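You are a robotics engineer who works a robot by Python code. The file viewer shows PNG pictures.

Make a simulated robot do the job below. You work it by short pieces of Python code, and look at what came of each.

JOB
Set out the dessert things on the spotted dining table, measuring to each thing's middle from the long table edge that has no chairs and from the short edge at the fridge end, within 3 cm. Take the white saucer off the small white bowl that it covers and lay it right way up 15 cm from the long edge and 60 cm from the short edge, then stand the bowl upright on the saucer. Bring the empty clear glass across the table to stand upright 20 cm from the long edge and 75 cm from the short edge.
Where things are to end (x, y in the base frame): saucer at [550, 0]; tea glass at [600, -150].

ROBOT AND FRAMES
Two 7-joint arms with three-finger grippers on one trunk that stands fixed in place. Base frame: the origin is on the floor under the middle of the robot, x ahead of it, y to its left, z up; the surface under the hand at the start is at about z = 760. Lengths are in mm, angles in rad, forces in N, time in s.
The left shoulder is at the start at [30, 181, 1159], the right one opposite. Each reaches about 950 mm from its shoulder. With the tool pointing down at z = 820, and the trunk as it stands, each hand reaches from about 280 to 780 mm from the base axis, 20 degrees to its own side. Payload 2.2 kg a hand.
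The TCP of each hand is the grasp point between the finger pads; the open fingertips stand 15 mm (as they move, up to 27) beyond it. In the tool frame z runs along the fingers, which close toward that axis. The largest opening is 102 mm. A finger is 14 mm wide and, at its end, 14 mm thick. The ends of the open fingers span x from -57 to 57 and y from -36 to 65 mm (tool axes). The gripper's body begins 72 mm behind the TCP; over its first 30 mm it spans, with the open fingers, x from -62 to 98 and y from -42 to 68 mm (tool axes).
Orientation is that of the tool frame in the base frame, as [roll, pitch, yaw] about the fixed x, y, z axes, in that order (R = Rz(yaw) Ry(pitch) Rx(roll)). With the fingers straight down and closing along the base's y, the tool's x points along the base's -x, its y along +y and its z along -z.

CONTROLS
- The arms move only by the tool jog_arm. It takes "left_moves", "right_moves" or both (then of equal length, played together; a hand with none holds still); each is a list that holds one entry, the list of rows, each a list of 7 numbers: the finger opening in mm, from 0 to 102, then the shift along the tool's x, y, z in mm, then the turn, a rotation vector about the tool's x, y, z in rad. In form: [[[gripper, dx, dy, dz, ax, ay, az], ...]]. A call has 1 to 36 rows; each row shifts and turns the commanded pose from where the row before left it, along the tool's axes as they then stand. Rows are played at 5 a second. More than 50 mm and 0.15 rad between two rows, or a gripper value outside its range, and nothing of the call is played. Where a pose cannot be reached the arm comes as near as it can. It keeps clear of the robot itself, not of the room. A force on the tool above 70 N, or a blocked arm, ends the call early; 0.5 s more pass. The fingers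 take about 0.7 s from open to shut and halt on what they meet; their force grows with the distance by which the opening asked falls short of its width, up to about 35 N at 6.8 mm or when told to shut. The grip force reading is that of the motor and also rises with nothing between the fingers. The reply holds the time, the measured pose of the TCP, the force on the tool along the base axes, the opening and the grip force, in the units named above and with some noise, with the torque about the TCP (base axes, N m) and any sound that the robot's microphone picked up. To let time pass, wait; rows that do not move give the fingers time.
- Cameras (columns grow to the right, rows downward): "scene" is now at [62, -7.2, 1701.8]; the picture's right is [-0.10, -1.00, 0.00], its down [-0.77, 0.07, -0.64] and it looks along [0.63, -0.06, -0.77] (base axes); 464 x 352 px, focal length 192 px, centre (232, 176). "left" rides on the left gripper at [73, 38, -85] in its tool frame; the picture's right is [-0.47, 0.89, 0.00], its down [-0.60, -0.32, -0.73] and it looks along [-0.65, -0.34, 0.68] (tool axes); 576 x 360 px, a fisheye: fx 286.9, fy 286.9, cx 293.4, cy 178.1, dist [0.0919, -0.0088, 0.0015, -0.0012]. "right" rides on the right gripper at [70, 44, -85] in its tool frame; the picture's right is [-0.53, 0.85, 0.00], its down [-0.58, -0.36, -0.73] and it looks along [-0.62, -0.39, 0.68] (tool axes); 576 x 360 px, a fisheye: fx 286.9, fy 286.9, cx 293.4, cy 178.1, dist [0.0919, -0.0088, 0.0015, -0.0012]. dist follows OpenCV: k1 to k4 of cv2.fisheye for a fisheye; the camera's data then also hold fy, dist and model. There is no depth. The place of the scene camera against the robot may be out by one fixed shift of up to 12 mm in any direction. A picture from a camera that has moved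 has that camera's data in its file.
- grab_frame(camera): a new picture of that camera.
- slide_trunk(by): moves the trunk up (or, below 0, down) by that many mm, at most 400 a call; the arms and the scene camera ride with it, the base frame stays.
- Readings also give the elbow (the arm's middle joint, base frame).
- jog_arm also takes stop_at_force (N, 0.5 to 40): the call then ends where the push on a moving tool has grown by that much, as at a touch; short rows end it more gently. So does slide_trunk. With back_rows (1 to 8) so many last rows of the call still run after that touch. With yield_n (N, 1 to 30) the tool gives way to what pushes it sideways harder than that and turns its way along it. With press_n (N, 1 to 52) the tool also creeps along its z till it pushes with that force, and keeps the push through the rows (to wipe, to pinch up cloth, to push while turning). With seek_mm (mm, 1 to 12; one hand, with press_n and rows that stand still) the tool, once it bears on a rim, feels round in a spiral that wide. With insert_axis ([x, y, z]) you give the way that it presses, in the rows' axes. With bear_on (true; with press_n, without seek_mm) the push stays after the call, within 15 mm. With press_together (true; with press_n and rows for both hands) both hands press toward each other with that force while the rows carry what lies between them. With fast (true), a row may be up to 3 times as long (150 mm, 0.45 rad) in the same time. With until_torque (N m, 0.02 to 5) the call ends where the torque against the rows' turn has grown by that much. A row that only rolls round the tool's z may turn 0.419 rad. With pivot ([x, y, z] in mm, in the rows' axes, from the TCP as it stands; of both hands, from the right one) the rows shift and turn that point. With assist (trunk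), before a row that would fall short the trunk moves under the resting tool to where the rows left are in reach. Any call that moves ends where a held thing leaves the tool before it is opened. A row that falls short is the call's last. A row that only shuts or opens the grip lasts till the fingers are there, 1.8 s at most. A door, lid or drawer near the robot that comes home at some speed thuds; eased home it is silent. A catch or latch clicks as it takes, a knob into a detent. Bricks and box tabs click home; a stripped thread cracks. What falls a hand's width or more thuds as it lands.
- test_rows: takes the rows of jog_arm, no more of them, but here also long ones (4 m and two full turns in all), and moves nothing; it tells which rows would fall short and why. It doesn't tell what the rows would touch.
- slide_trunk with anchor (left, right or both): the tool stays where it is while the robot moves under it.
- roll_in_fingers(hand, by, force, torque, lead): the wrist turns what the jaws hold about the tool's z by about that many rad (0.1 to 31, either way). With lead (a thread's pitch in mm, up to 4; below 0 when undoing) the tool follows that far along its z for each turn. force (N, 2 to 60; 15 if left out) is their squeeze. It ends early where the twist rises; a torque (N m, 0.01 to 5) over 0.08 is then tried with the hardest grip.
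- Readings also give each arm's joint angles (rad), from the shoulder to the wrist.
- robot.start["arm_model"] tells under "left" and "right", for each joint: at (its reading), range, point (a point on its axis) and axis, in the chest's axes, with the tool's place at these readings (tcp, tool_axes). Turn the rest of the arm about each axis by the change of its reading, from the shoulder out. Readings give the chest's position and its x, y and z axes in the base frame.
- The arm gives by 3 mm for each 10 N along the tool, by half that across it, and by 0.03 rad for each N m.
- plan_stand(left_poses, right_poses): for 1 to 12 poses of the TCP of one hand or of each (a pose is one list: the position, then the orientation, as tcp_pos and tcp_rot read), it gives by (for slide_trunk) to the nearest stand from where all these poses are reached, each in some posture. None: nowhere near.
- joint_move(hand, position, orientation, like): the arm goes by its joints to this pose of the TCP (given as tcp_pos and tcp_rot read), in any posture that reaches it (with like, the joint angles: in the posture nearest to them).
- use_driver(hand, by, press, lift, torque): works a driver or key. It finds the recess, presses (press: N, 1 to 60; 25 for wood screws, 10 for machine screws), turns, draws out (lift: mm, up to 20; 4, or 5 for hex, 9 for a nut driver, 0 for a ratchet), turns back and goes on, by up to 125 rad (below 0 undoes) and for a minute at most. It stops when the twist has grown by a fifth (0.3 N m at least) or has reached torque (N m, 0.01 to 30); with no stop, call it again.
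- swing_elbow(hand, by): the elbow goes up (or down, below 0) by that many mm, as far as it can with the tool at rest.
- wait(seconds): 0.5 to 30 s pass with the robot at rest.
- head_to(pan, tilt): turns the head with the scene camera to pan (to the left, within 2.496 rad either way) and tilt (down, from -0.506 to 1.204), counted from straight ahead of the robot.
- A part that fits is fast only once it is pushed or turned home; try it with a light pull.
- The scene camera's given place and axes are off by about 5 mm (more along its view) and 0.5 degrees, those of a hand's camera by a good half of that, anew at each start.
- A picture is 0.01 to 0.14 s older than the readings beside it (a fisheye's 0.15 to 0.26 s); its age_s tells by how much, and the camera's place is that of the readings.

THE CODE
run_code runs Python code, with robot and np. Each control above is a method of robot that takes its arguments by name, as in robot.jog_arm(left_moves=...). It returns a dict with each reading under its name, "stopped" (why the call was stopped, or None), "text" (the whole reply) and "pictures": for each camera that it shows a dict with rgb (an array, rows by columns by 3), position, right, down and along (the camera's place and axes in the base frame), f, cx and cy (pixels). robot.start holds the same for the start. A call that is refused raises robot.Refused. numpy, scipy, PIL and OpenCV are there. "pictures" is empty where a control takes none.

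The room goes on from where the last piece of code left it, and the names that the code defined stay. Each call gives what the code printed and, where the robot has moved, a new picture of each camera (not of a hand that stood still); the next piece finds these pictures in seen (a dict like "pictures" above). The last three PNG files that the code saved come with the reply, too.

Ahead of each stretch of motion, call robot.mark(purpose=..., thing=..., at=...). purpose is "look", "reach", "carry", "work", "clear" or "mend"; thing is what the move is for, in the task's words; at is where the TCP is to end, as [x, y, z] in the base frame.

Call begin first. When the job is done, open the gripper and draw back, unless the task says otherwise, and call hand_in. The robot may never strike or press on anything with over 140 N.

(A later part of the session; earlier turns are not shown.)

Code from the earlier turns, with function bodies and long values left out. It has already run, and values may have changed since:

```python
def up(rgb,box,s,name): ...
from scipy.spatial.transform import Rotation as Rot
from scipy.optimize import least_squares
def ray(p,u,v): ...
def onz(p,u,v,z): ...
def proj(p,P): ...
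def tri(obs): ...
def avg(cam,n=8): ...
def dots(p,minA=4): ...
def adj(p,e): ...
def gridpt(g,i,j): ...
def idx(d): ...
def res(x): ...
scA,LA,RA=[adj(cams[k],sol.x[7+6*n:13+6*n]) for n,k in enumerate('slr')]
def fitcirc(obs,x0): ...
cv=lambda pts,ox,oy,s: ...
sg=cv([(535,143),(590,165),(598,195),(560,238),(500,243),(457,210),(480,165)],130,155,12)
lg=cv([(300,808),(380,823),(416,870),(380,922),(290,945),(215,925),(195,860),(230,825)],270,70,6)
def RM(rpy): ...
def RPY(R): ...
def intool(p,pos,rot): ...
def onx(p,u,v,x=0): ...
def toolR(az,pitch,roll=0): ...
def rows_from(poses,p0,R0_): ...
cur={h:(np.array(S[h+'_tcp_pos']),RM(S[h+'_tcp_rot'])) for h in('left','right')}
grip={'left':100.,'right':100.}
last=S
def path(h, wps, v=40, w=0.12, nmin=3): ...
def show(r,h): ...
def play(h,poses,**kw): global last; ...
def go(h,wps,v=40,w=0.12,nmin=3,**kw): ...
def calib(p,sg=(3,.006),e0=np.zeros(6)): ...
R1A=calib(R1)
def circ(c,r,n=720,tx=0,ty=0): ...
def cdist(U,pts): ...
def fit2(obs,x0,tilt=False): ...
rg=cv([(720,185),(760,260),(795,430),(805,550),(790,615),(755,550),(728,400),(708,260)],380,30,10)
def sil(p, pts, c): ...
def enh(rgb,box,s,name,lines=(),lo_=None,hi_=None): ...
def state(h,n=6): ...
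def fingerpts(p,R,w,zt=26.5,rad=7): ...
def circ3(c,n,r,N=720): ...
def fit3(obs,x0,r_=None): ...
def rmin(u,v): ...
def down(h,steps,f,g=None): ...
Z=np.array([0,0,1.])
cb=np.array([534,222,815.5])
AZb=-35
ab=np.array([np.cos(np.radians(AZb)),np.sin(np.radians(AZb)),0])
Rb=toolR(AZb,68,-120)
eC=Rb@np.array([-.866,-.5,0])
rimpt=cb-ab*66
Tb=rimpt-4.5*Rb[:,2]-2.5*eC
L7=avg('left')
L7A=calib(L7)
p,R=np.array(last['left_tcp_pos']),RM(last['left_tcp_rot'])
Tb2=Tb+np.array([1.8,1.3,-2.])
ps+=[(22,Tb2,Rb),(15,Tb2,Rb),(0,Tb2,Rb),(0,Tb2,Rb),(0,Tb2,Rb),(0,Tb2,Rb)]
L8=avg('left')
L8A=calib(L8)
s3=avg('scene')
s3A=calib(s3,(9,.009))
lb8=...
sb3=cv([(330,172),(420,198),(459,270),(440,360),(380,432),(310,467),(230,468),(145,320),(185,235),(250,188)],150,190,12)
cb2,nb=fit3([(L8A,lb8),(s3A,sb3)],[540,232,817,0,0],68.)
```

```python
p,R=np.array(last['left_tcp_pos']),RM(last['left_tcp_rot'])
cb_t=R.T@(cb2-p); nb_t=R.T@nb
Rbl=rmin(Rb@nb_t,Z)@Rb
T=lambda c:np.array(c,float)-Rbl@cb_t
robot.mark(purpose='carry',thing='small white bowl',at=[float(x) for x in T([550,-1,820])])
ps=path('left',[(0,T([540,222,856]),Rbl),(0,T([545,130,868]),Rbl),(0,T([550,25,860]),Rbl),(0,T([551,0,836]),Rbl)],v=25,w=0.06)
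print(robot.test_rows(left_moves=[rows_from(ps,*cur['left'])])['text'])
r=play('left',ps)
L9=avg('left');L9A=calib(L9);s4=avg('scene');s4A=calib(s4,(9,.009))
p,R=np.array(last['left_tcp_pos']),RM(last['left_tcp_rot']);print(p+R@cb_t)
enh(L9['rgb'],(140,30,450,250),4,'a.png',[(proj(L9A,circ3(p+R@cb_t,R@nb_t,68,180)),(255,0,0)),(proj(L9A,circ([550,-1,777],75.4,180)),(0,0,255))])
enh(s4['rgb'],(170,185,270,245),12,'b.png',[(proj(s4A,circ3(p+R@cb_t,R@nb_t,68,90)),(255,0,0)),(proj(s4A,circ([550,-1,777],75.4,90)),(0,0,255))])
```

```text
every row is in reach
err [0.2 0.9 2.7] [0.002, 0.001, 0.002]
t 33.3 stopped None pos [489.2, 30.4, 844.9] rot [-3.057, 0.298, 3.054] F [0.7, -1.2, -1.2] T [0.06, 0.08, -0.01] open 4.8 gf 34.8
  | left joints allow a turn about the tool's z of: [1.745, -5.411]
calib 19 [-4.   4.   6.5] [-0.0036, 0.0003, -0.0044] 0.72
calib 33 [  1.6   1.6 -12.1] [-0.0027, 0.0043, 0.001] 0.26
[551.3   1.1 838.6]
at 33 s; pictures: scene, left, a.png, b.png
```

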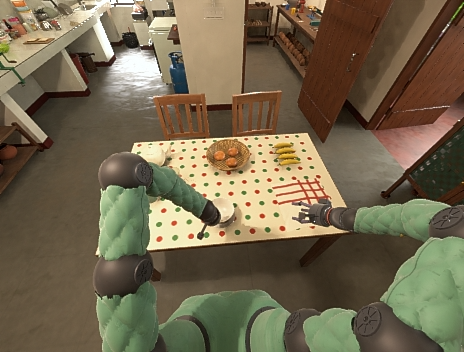

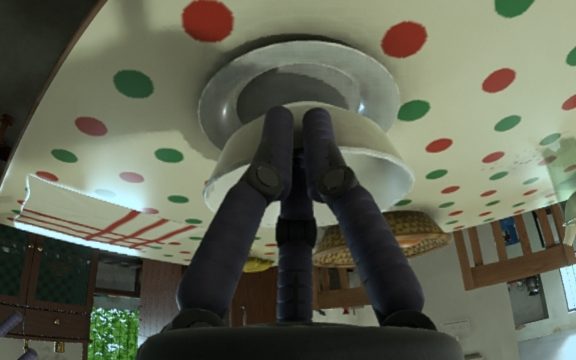

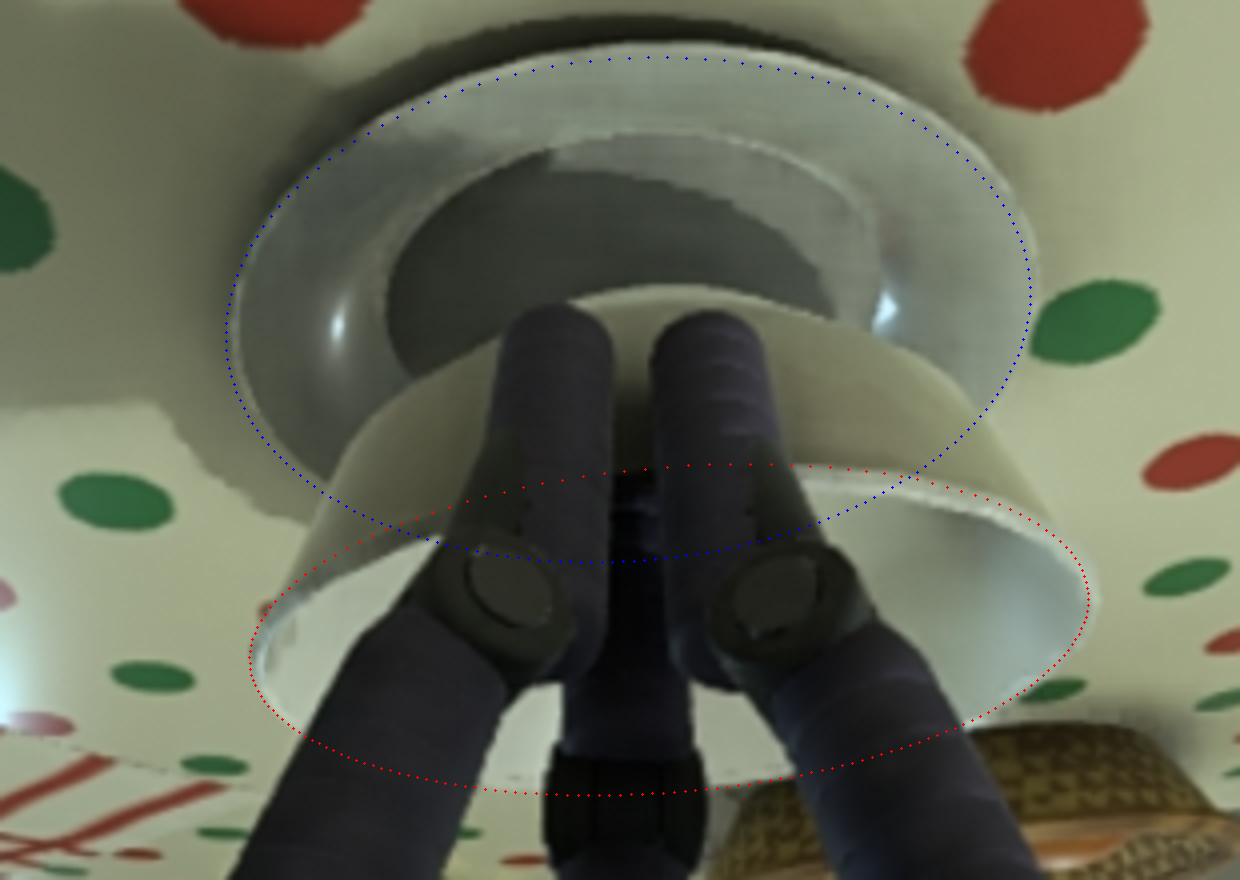

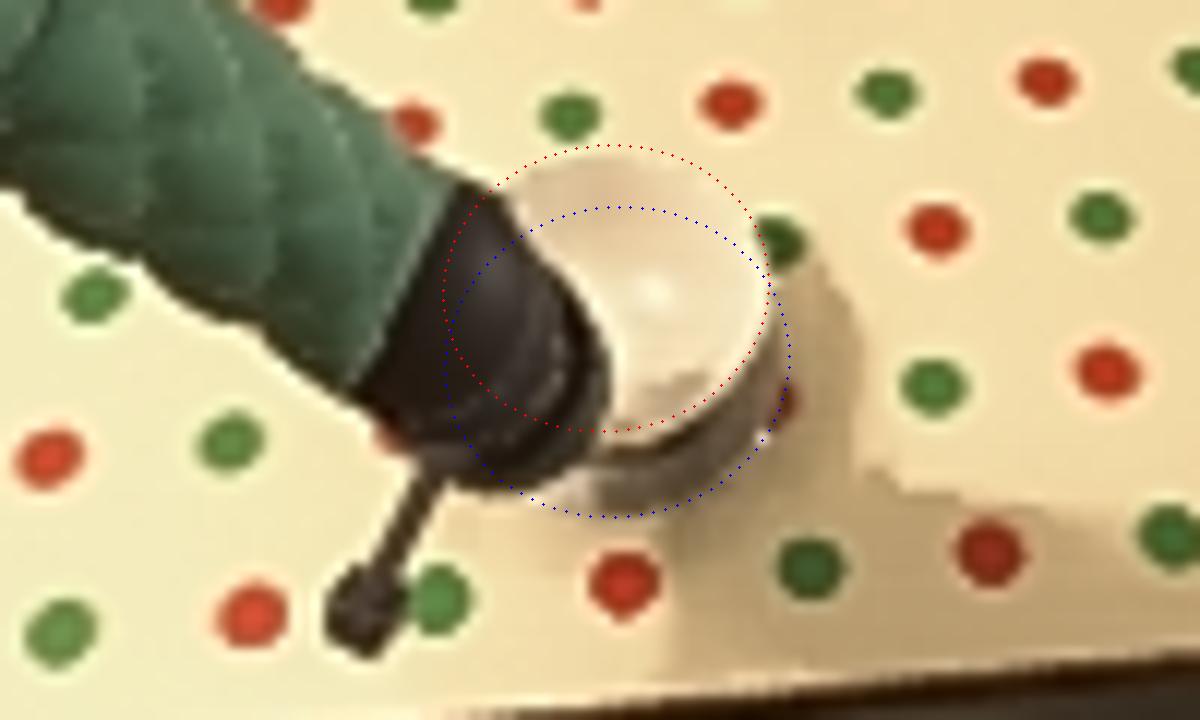

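```python
r=down('left',[4,4,3,2]+[1.5]*12,2.5)
L10=avg('left');L10A=calib(L10)
p,R=np.array(last['left_tcp_pos']),RM(last['left_tcp_rot']);print(p+R@cb_t)
enh(L10['rgb'],(140,30,450,250),4,'a.png',[(proj(L10A,circ3(p+R@cb_t,R@nb_t,68,180)),(255,0,0)),(proj(L10A,circ([550,-1,777],75.4,180)),(0,0,255))])
cg=np.array([803,254,860.])
for t in (12,13,14,15,17,20):
    Rq=toolR(5,90-t,-120); Tq=cg-[0,0,12]
    print(t,robot.test_rows(left_moves=[rows_from([(40,p-R[:,2]*60,R),(100,np.array([650,180,930]),Rq),(100,Tq-Rq[:,2]*70,Rq),(100,Tq,Rq),(100,Tq+[-5,0,30],Rq)],*cur['left'])])['text'])
```

```text
t 36.0 stopped stopped in row 11 (left hand): the force on the tool changed by as much as was asked; the commanded pose now lies on the row's line, as far along as the tool got pos [489.7, 28.8, 827.4] rot [-3.057, 0.299, 3.054] F [1.4, -0.4, -0.8] T [0.03, 0.01, 0.04] open 4.8 gf 35.3
  | left joints allow a turn about the tool's z of: [1.92, -5.411]
  | stopped in row 11 (left hand): the force on the tool changed by as much as was asked; the commanded pose now lies on the row's line, as far along as the tool got
calib 17 [-4.4  2.6  4.1] [-0.0055, 0.0022, -0.0039] 0.89
[551.8  -0.5 821.2]
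12 left hand would fall short: row 4 (row 4: the arm is stretched; short by 12.0 mm and 0.0 rad; another posture of the arm reaches the last pose; with assist the robot looks for a place from which the rows are in reach)
13 every row is in reach
14 every row is in reach
15 every row is in reach
17 every row is in reach
20 every row is in reach
at 36 s; pictures: scene, left, a.png
```

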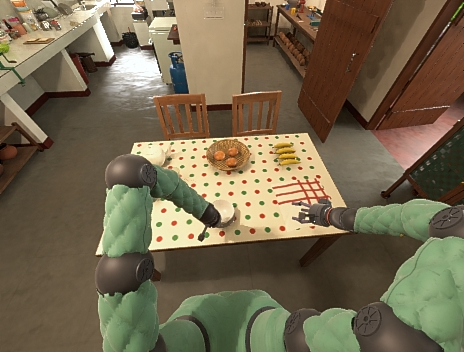

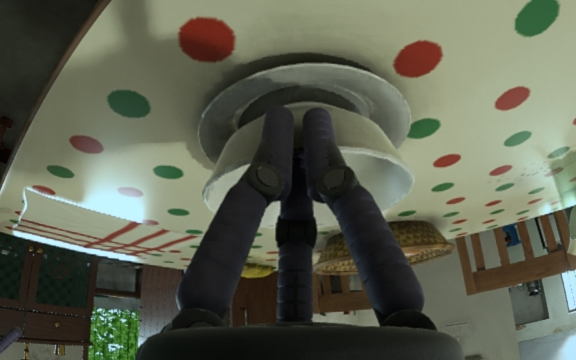

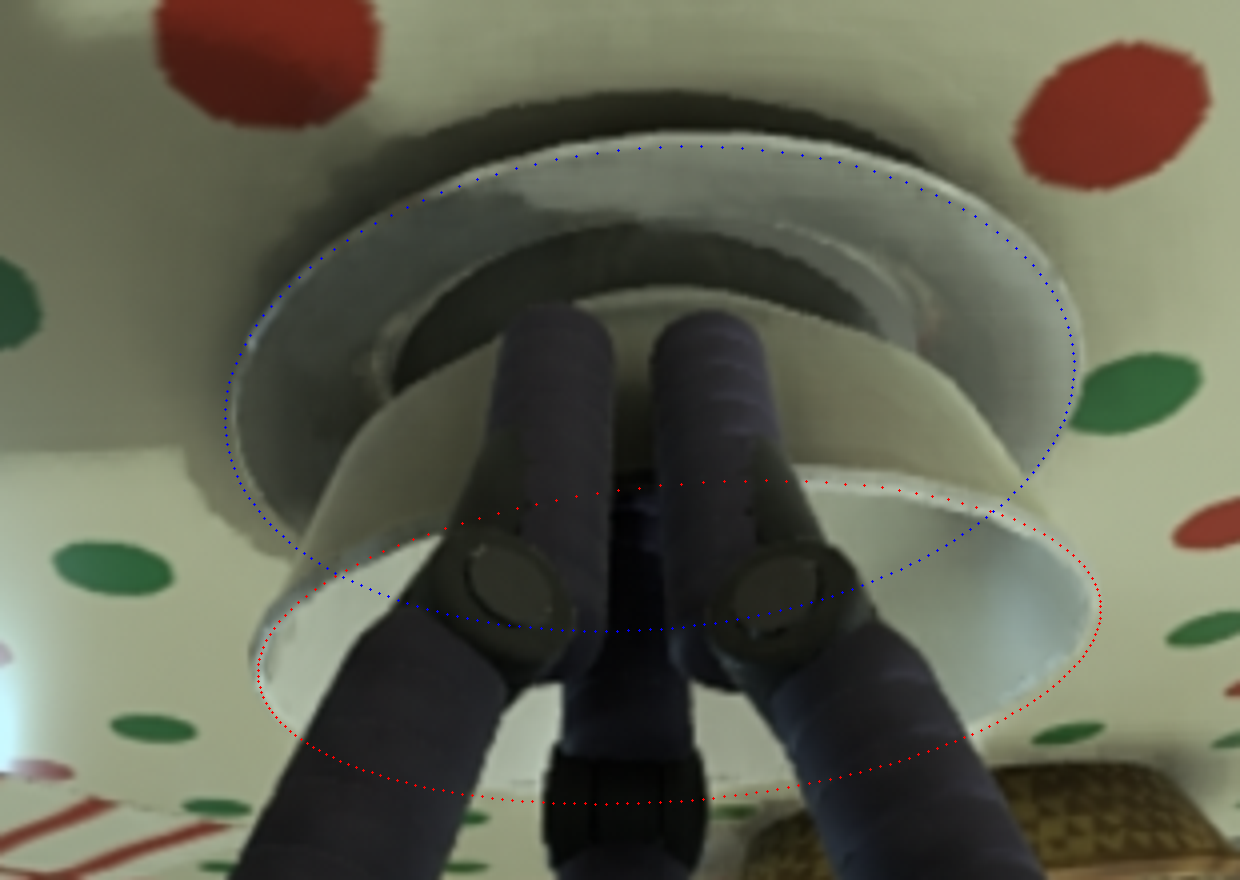

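```python
p0,R_=cur['left']
robot.mark(purpose='clear',thing='small white bowl',at=[float(x) for x in p0-55*R_[:,2]])
ps=[(16,p0,R_),(22,p0,R_),(30,p0,R_),(34,p0-3*R_[:,2],R_),(38,p0-13*R_[:,2],R_),(42,p0-32*R_[:,2],R_),(46,p0-55*R_[:,2],R_)]
r=play('left',ps)
Rq=toolR(5,73,-120); eC=Rq@np.array([-.866,-.5,0])
Tq=cg+2*Rq[:,2]-1.6*eC
robot.mark(purpose='reach',thing='empty clear glass',at=[float(x) for x in Tq])
ps=path('left',[(85,np.array([660,190,935.]),Rq),(95,Tq-58*Rq[:,2],Rq)],v=35)
print(robot.test_rows(left_moves=[rows_from(ps,*cur['left'])])['text'])
r=play('left',ps)
L11=avg('left');L11A=calib(L11);s5=avg('scene');s5A=calib(s5,(9,.009))
p,R=np.array(last['left_tcp_pos']),RM(last['left_tcp_rot'])
enh(L11['rgb'],(140,0,450,220),4,'a.png',[(proj(L11A,circ(cg,32.5,90)),(255,0,0)),(proj(L11,circ(cg,32.5,90)),(0,0,255)),(proj(L11A,circ([*cg[:2],761],23,60)),(255,0,0))])
enh(s5['rgb'],(170,185,270,245),12,'b.png',[(proj(s5A,circ([550,-1,820],68,90)),(255,0,0)),(proj(s5A,circ([550,-1,777],75.4,90)),(0,0,255))])
print(last['left_joint angles'],last['chest position'],last['right_tcp_pos'])
```

```text
err [-0.5 -0.3  1.6] [0.004, 0.002, 0.002]
t 39.8 stopped None pos [473.5, 34.5, 881.4] rot [-3.061, 0.297, 3.055] F [0.2, -0.9, 0.2] T [0.01, 0.0, -0.02] open 44.1 gf 0.0
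  | left joints allow a turn about the tool's z of: [1.745, -5.411]
every row is in reach
err [-0.8 -0.5 -2.6] [-0.006, -0.003, 0.0]
t 43.8 stopped None pos [784.4, 251.9, 910.5] rot [-2.983, 0.255, -2.509] F [0.9, 0.0, 0.1] T [0.0, 0.04, -0.02] open 91.8 gf 0.1
  | left joints allow a turn about the tool's z of: [0.524, -5.411]
calib 18 [-4.5  1.   4.5] [-0.0052, -0.0015, -0.0053] 0.41
calib 34 [  1.6   1.1 -12.6] [-0.0023, 0.0041, 0.0012] 0.21
[0.103, 1.312, -0.309, 1.023, 2.695, -0.81, -2.428] [3.7, -2.3, 1157.1] [439.5, -339.8, 960.4]
at 44 s; pictures: scene, left, a.png, b.png
```

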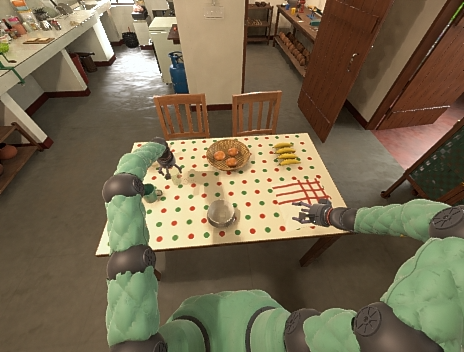

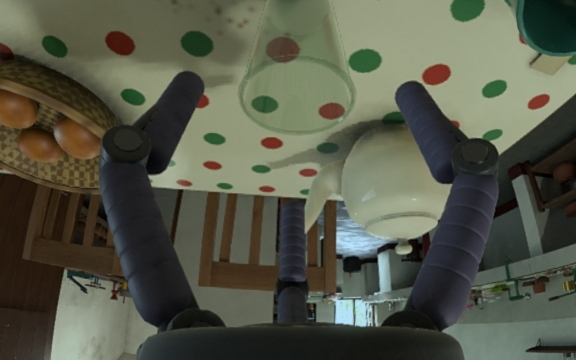

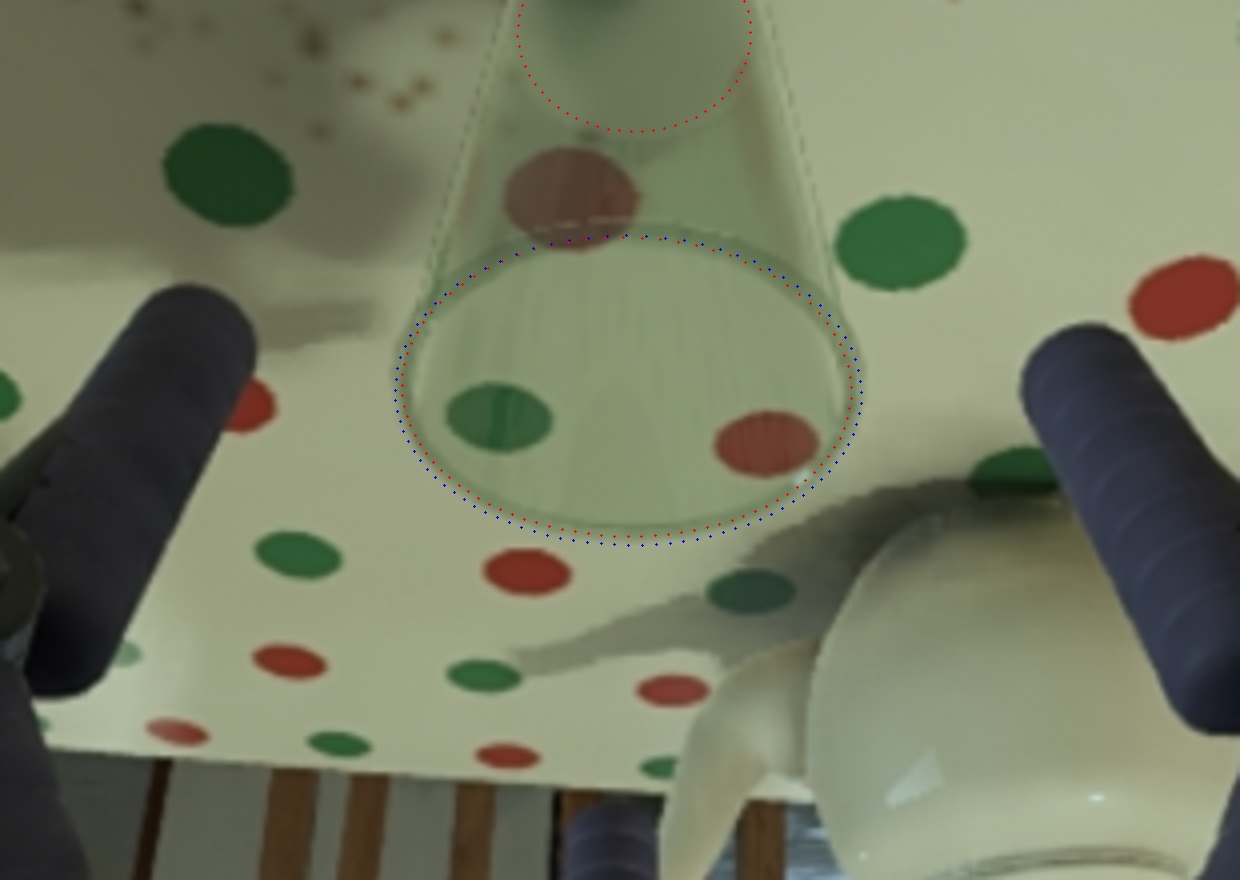

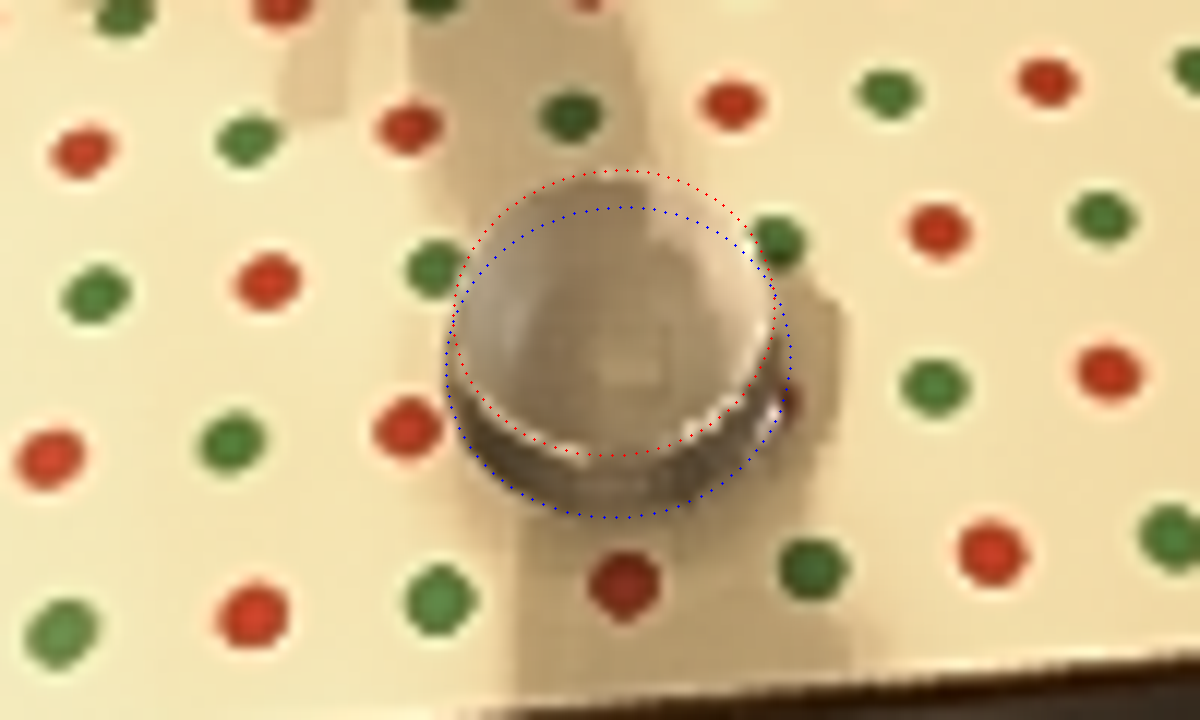

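```python
lg11=cv([(620,219),(740,240),(830,310),(862,390),(810,490),(720,530),(620,540),(500,517),(420,455),(393,375),(440,282),(530,232)],140,0,4)
print(fit2([(scA,sg),(LA,lg),(R1A,rg),(L11A,lg11)],[803,254,860,33]))
Tq2=Tq+np.array([-0.5,0.5,1.5])
ps=path('left',[(84,Tq2,Rq)],v=14)
ps+=[(77,Tq2,Rq),(72,Tq2,Rq),(68,Tq2,Rq),(63,Tq2,Rq),(63,Tq2,Rq),(63,Tq2,Rq)]
r=play('left',ps)
L12=avg('left');L12A=calib(L12)
enh(L12['rgb'],(140,0,450,220),4,'a.png',[(proj(L12A,circ([801.5,254,860],33.8,90)),(255,0,0)),(proj(L12A,circ([801.5,254,761],25,60)),(255,0,0))])
```

```text
([801.021, 253.806, 861.056, 33.792], np.float64(0.66))
err [-1.7 -0.6 -1.2] [-0.004, -0.001, -0.003]
t 47.5 stopped None pos [799.9, 253.8, 857.9] rot [-2.986, 0.254, -2.513] F [1.2, 0.3, -0.6] T [-0.02, 0.0, 0.03] open 62.4 gf 8.4
  | left joints allow a turn about the tool's z of: [0.524, -5.411]
calib 18 [-3.8 -1.3  4.3] [-0.006, 0.0002, -0.005] 0.55
at 48 s; pictures: scene, left, a.png
```

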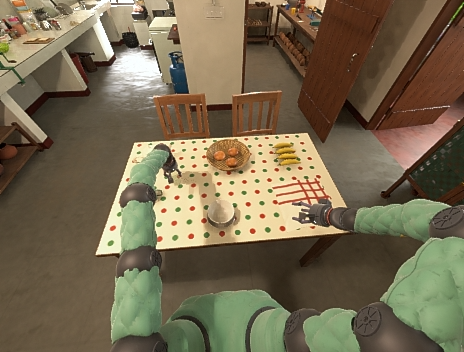

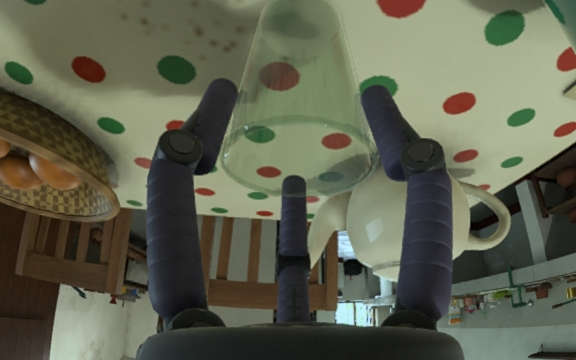

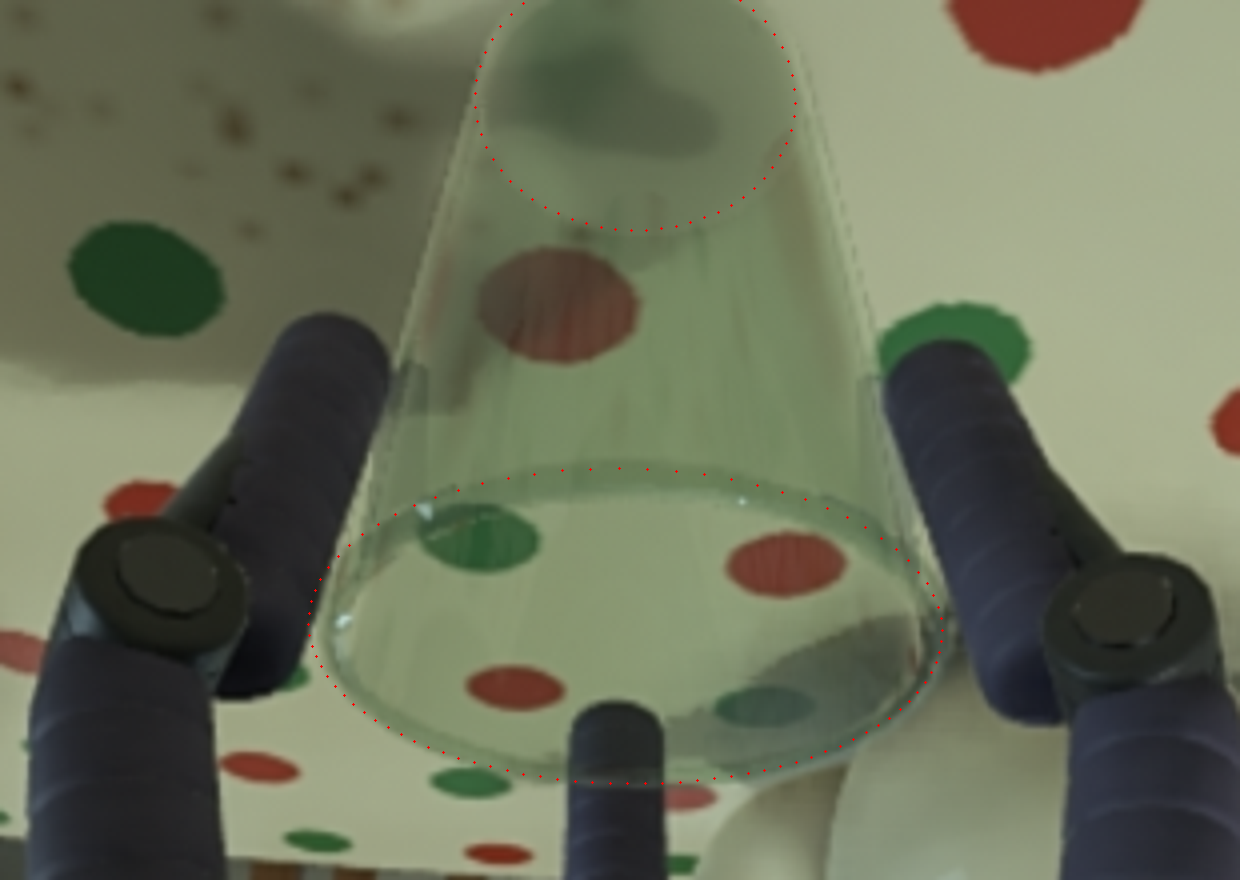

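```python
p,R=np.array(last['left_tcp_pos']),RM(last['left_tcp_rot'])
cg=np.array([801,254,861.]);cg_t=R.T@(cg-p);ng_t=R.T@Z;zgrasp=p[2]
Rz=lambda d:Rot.from_rotvec([0,0,np.radians(d)]).as_matrix()
Rf=Rz(-25)@Rq
robot.mark(purpose='carry',thing='empty clear glass',at=[float(x) for x in np.array([600,-150,861])-Rf@cg_t])
grip['left']=60
ps=[(60,Tq2,Rq)]*3+path('left',[(60,Tq2+[-8,-6,35],Rq)],v=12)
r=play('left',ps)
L13=avg('left');L13A=calib(L13)
p,R=np.array(last['left_tcp_pos']),RM(last['left_tcp_rot'])
def gl(cam,p,R): return [(proj(cam,circ3(p+R@cg_t,R@ng_t,33.8,90)),(255,0,0)),(proj(cam,circ3(p+R@(cg_t-100*ng_t),R@ng_t,25,60)),(255,0,0))]
enh(L13['rgb'],(140,0,450,220),4,'a.png',gl(L13A,p,R))
```

```text
t 50.6 stopped stopped in row 9 (left hand): the held thing left the tool; the commanded pose is now the measured one pos [793.0, 249.0, 891.9] rot [-2.988, 0.253, -2.513] F [-0.4, -0.2, -0.3] T [0.03, -0.01, 0.03] open 54.8 gf 0.0
  | left joints allow a turn about the tool's z of: [0.524, -5.411]
  | stopped in row 9 (left hand): the held thing left the tool; the commanded pose is now the measured one
calib 20 [-4.3 -0.4  2.9] [-0.0052, -0.0032, -0.0036] 0.48
at 51 s; pictures: scene, left, a.png
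```

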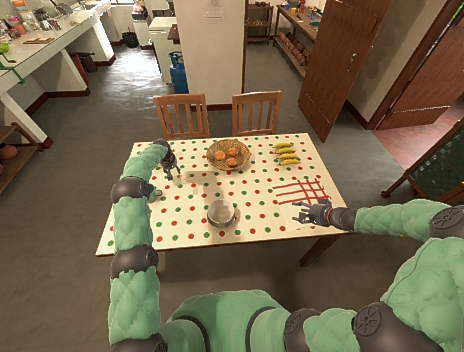

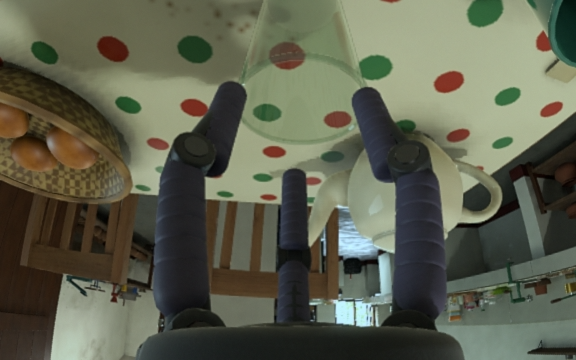

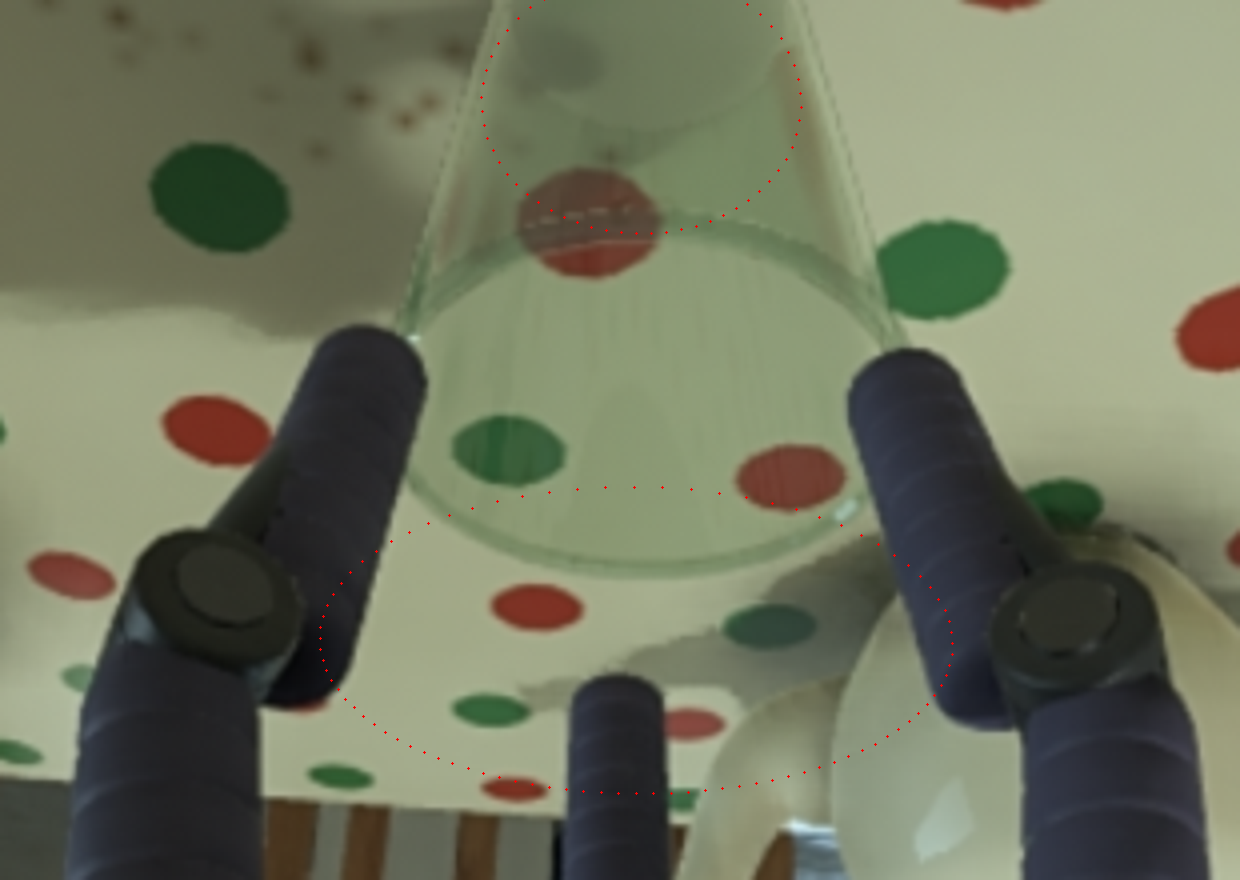

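```python
print(last['text'])
lg13=cv([(640,207),(760,226),(850,280),(910,350),(860,528),(770,566),(660,580),(540,563),(440,517),(400,470),(400,330),(450,268),(540,220)],140,0,4)
s=least_squares(lambda x:cdist(proj(L13A,circ(x,33.8)),np.array(lg13)),[801,254,861]);print(s.x,np.std(s.fun))
s=least_squares(lambda x:cdist(proj(L11A,circ(x,33.8)),np.array(lg11)),[801,254,861]);print('before',s.x,np.std(s.fun))
lg12=cv([(630,462),(780,480),(890,535),(958,625),(900,725),(780,775),(690,787),(530,778),(400,730),(318,625),(380,530),(480,480)],140,0,4)
s=least_squares(lambda x:cdist(proj(L12A,circ(x,33.8)),np.array(lg12)),[801,254,861]);print('gripped',s.x,np.std(s.fun))
s6=avg('scene');s6A=calib(s6,(9,.009))
enh(s6['rgb'],(145,140,205,200),16,'a.png',[(proj(s6A,circ(cg,33.8,40)),(255,0,0)),(proj(s6A,circ([801,254,761],25,30)),(255,0,0))])
enh(L13['rgb'],(140,0,450,220),4,'b.png',[(proj(L13A,circ(cg,33.8,90)),(255,0,0)),(proj(L13A,circ([801,254,761],25,60)),(255,0,0)),(proj(L13,fingerpts(p,R,57,24)),(0,255,0))])
```

```text
t: 50.6
left_tcp_pos: [793.0, 249.0, 891.9]
left_tcp_rot: [-2.988, 0.253, -2.513]
left_wrist_force: [-0.4, -0.2, -0.3]
left_wrist_torque: [0.03, -0.01, 0.03]
left_opening: 54.8
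left_grasp_force: 0.0
left_joint angles: [0.106, 1.368, -0.281, 0.916, 2.702, -0.834, -2.443]
left_elbow: [397.1, 248.3, 1232.7]
right_tcp_pos: [439.6, -339.8, 960.4]
right_tcp_rot: [2.36, 0.002, 2.181]
right_wrist_force: [0.0, 0.3, -0.1]
right_wrist_torque: [0.01, 0.0, 0.01]
right_opening: 56.5
right_grasp_force: 0.1
right_joint angles: [0.735, -0.047, 0.702, 1.864, 1.196, 0.553, -0.923]
right_elbow: [128.7, -374.4, 1420.0]
left joints allow a turn about the tool's z of: [0.524, -5.411]
trunk travel left (down, up): [-243.0, 297.0]
chest position: [3.8, -2.3, 1157.1]
chest axes: [[1.0, 0.0, -0.0034], [0.0, 1.0, 0.0006], [0.0034, -0.0006, 1.0]]
head pan, tilt: [-0.096, 0.878]
stopped in row 9 (left hand): the held thing left the tool; the commanded pose is now the measured one
[793.5 250.5 861. ] 1.3421882407815935
before [800.6 253.7 861.4] 0.6911246365347681
gripped [799.5 255.1 861.1] 0.7364423394053399
calib 35 [  1.9   0.2 -12. ] [-0.0018, 0.0047, 0.0018] 0.22
at 51 s; pictures: a.png, b.png
```

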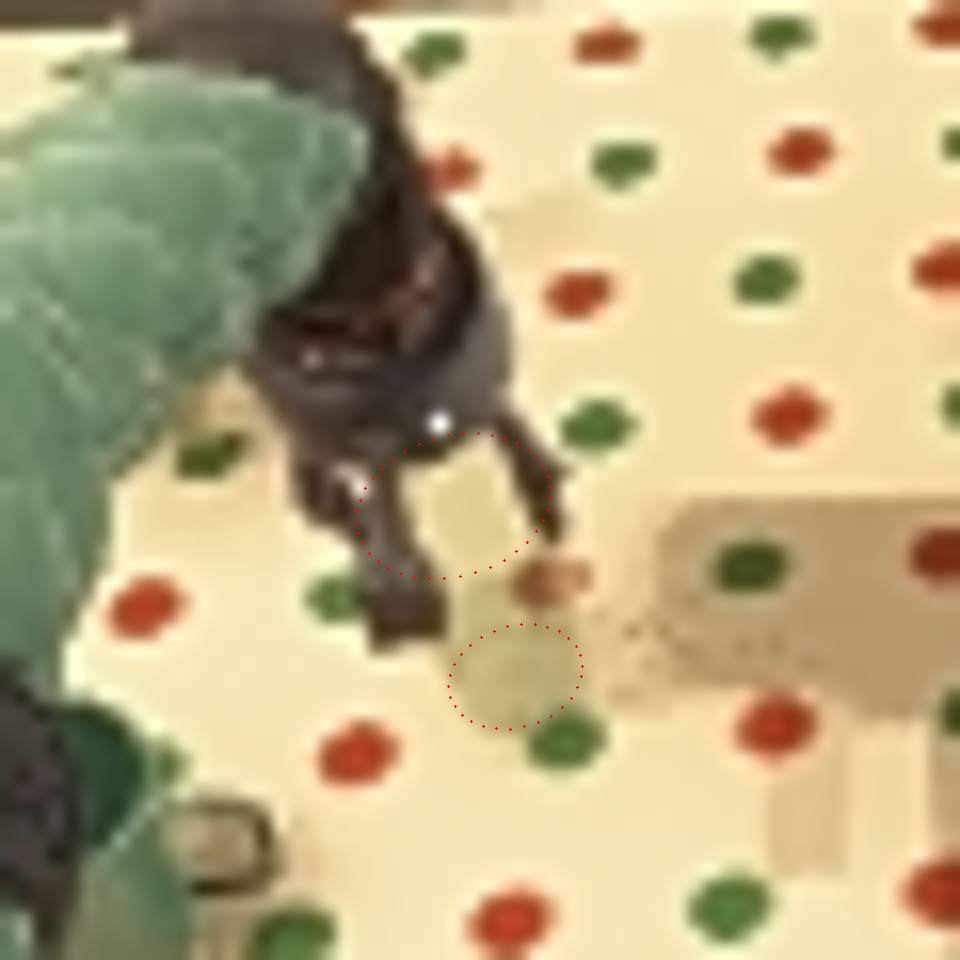

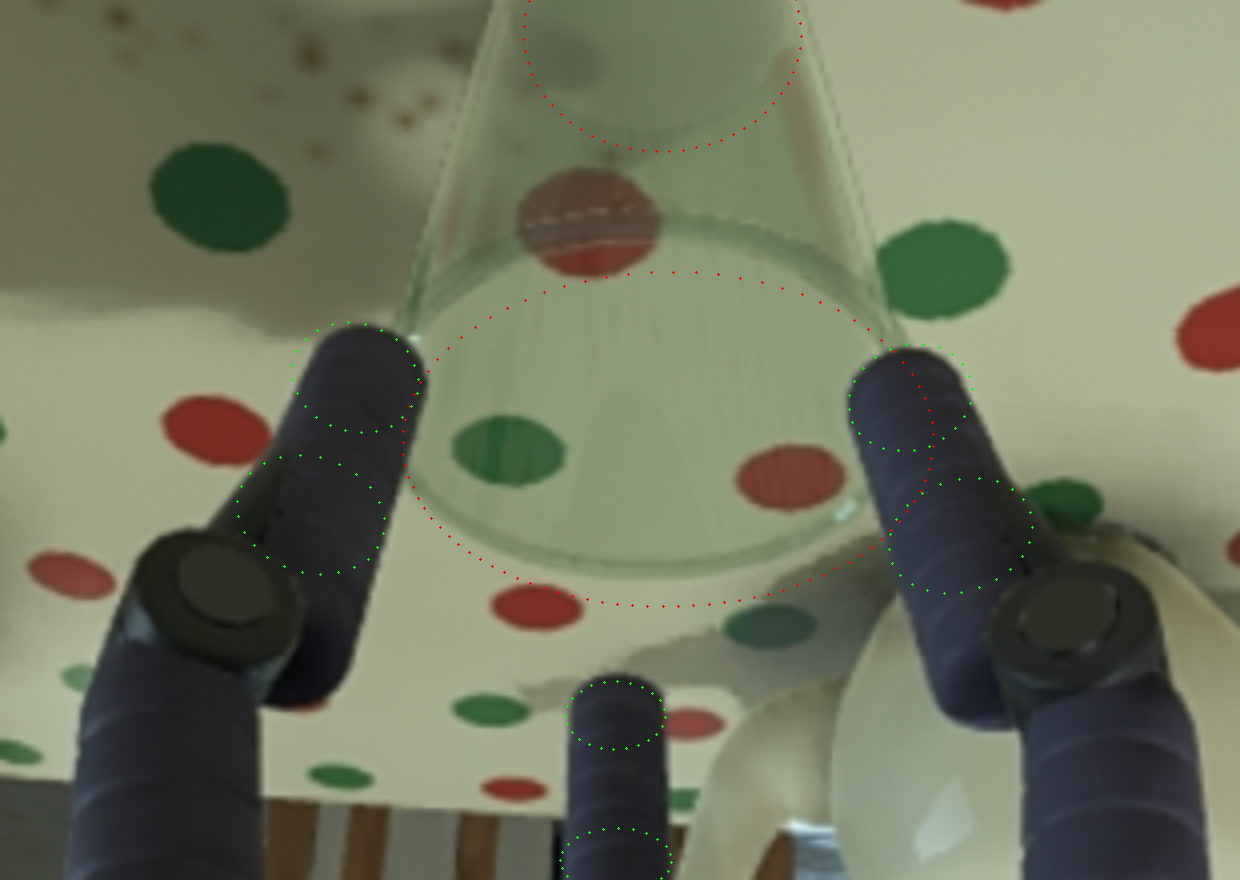

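```python
cg=np.array([794,250.5,861.])
print(fit3([(L13A,lg13)],[794,250,861,0,0],33.8))
def gaps(th,zc,off,w):
    # clearance of each pad (7 mm radius) to the cone; 2D frame x forward, z up from the rim centre
    th=np.radians(th);ez=np.array([np.sin(th),0,-np.cos(th)]);ec=np.array([np.cos(th),0,np.sin(th)]);ey=np.array([0,1,0])
    o=-zc*ez+off*ec;out=[]
    for e in (ec,-.5*ec+.866*ey):
        zs=np.linspace(-21,18,40);P=o+(w/2+7)*e+zs[:,None]*ez;rr=np.hypot(P[:,0],P[:,1])
        d=np.where(P[:,2]<0,rr-(33.8+0.088*P[:,2]),np.hypot(rr-33.8,P[:,2]))-7;out.append(d)
    return out
for th in (8,10,12,13,14):
    s=least_squares(lambda x:[g.min() for g in gaps(th,-38,*x)],[0,66]);print(th,s.x,[g[[0,20,39]] for g in gaps(th,-38,*s.x)])
    Rq=toolR(5,90-th,-120);eC=Rq@np.array([-.866,-.5,0]);Tq=cg+38*Rq[:,2]+s.x[0]*eC
    print('  ',Tq,robot.test_rows(left_moves=[rows_from([(90,Tq-Rq[:,2]*55,Rq),(90,Tq,Rq),(90,Tq+[0,0,10],Rq)],*cur['left'])])['text'])
    q=robot.plan_stand(left_poses=[[*map(float,Tq),*map(float,RPY(Rq))]]);print('  ',q['text'])
```

```text
fit [795.726, 250.751, 859.034, -0.038, -0.035] 0.79
(array([795.7, 250.8, 859. ]), array([-0., -0.,  1.]))
8 [-1.7 65. ] [array([-0. ,  4.5,  8.8]), array([0. , 0.5, 1.1])]
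   [797.6 250.8 823.1] left hand would fall short: row 2, 3 (row 2: the arm is stretched; short by 55.0 mm and 0.017 rad; no clear posture reaches the last pose from here; it does with the tool turned by [0.297, -0.436, 0.035] rad about the base axes; with assist the robot looks for a place from which the rows are in reach)
   by: None
10 [-2.1 65.2] [array([ 0. ,  5.2, 10.2]), array([-0. ,  0.2,  0.6])]
   [798.5 250.9 823.2] left hand would fall short: row 2, 3 (row 2: the arm is stretched; short by 36.0 mm and 0.0 rad; no clear posture reaches the last pose from here; it does with the tool turned by [0.297, -0.436, 0.052] rad about the base axes; with assist the robot looks for a place from which the rows are in reach)
   by: None
12 [-2.5 65.5] [array([ 0. ,  5.9, 11.5]), array([0.1, 0. , 0.3])]
   [799.5 251.  823.3] left hand would fall short: row 2, 3 (row 2: the arm is stretched; short by 10.0 mm and 0.0 rad; the last pose is in reach with the trunk moved by -50.0 mm; with assist the robot looks for a place from which the rows are in reach)
   by: None
13 [-2.7 65.8] [array([-0. ,  6.2, 12.1]), array([0.2, 0. , 0.3])]
   [799.9 251.  823.4] every row is in reach
   by: None
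14 [-2.9 66.1] [array([ 0. ,  6.5, 12.8]), array([0.3, 0. , 0.2])]
   [800.3 251.1 823.4] every row is in reach
   by: None
at 51 s; pictures: scene
```

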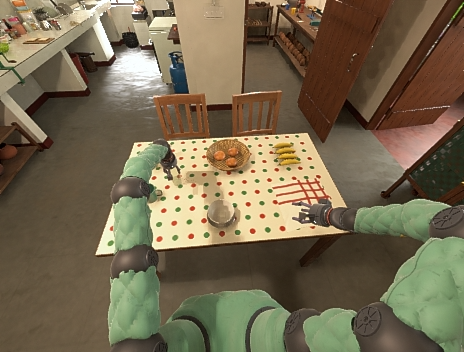

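```python
Rq=toolR(5,90-14.3,-120);eC=Rq@np.array([-.866,-.5,0]);Tq=cg+38*Rq[:,2]-2.9*eC+np.array([1.5,0.5,1.])
robot.mark(purpose='mend',thing='empty clear glass',at=[float(x) for x in Tq])
p0,R_=cur['left']
pa=p0+np.array([-3,0.5,3])
ps=[(92,p0+[-1,0,2],R_),(92,pa,R_),(92,pa,R_)]
cur['left']=(pa,R_);grip['left']=92
ps+=path('left',[(92,Tq-45*Rq[:,2]+2*eC,Rq),(92,Tq,Rq)],v=12);cur['left']=(p0,R_)
print(robot.test_rows(left_moves=[rows_from(ps,*cur['left'])])['text'])
r=play('left',ps)
print(last['left_joint angles'],last['chest position'])
L14=avg('left');L14A=calib(L14)
p,R=np.array(last['left_tcp_pos']),RM(last['left_tcp_rot'])
enh(L14['rgb'],(100,0,490,360),3,'a.png',[(proj(L14A,circ(cg,33.8,90)),(255,0,0)),(proj(L14A,circ([*cg[:2],761],25,60)),(255,0,0)),(proj(L14,circ(cg,33.8,90)),(0,0,255))])
```

```text
every row is in reach
err [ 0.9 -0.9  0.6] [0.0, 0.003, 0.0]
t 53.4 stopped None pos [803.0, 250.7, 825.1] rot [-3.017, 0.213, -2.517] F [-0.5, 0.7, -0.8] T [0.02, 0.01, 0.03] open 89.8 gf 0.0
  | left joints allow a turn about the tool's z of: [0.349, -5.585]
[0.138, 1.665, -0.253, 0.424, 2.765, -1.026, -2.562] [3.8, -2.4, 1157.2]
calib 10 [-4.8  0.6  5.2] [-0.0088, 0.0016, -0.0071] 0.9
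at 53 s; pictures: scene, left, a.png
```

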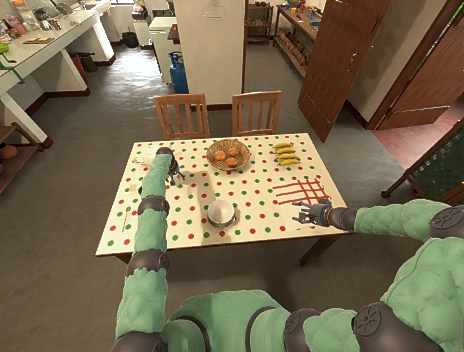

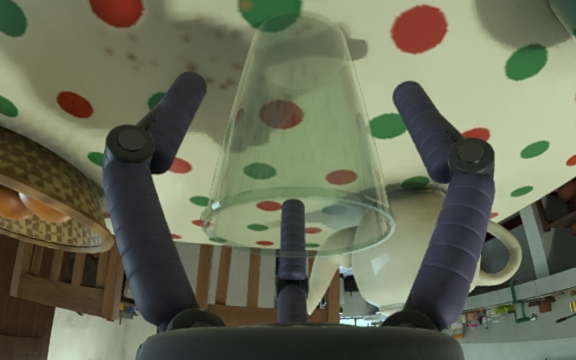

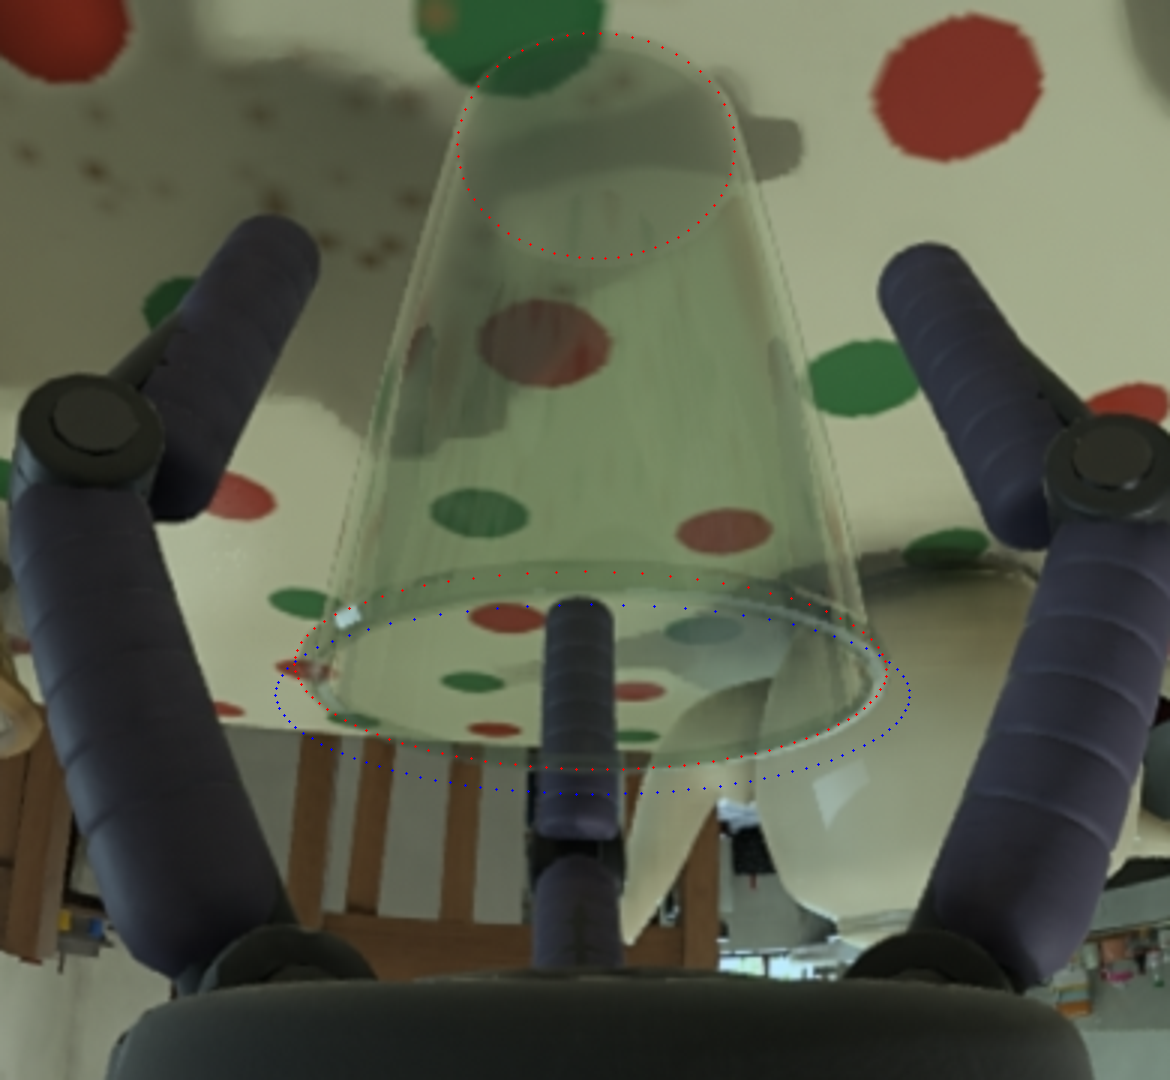

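```python
lg14=cv([(590,560),(740,575),(840,615),(888,668),(840,725),(740,756),(640,768),(480,760),(360,725),(303,665),(360,600),(460,571)],100,0,3)
s=least_squares(lambda x:cdist(proj(L14,circ(x,33.8)),np.array(lg14)),[801,254,861]);print('raw',s.x,np.std(s.fun),'tool z',(s.x-p)@R[:,2],'eC',(s.x-p)@eC)
ps=[(80,Tq,Rq),(73,Tq,Rq),(68,Tq,Rq),(61,Tq,Rq),(61,Tq,Rq),(61,Tq,Rq),(61,Tq,Rq)]
r=play('left',ps)
L15=avg('left');L15A=calib(L15)
p,R=np.array(last['left_tcp_pos']),RM(last['left_tcp_rot'])
enh(L15['rgb'],(100,0,490,360),3,'a.png',[(proj(L15A,circ(cg,33.8,90)),(255,0,0)),(proj(L15A,circ([*cg[:2],761],25,60)),(255,0,0))])
```

```text
raw [798.2 251.2 855.6] 1.2915738424719336 tool z -30.74093001601292 eC 2.94969516918537
err [ 0.9 -0.8  1.1] [0.003, 0.003, -0.003]
t 56.2 stopped None pos [803.0, 250.8, 825.6] rot [-3.019, 0.215, -2.521] F [-1.4, 0.0, 1.9] T [-0.01, 0.07, 0.0] open 62.1 gf 13.3
  | left joints allow a turn about the tool's z of: [0.349, -5.585]
calib 16 [-4.6  0.6  4.5] [-0.007, -0.0003, -0.0064] 0.61
at 56 s; pictures: scene, left, a.png
```

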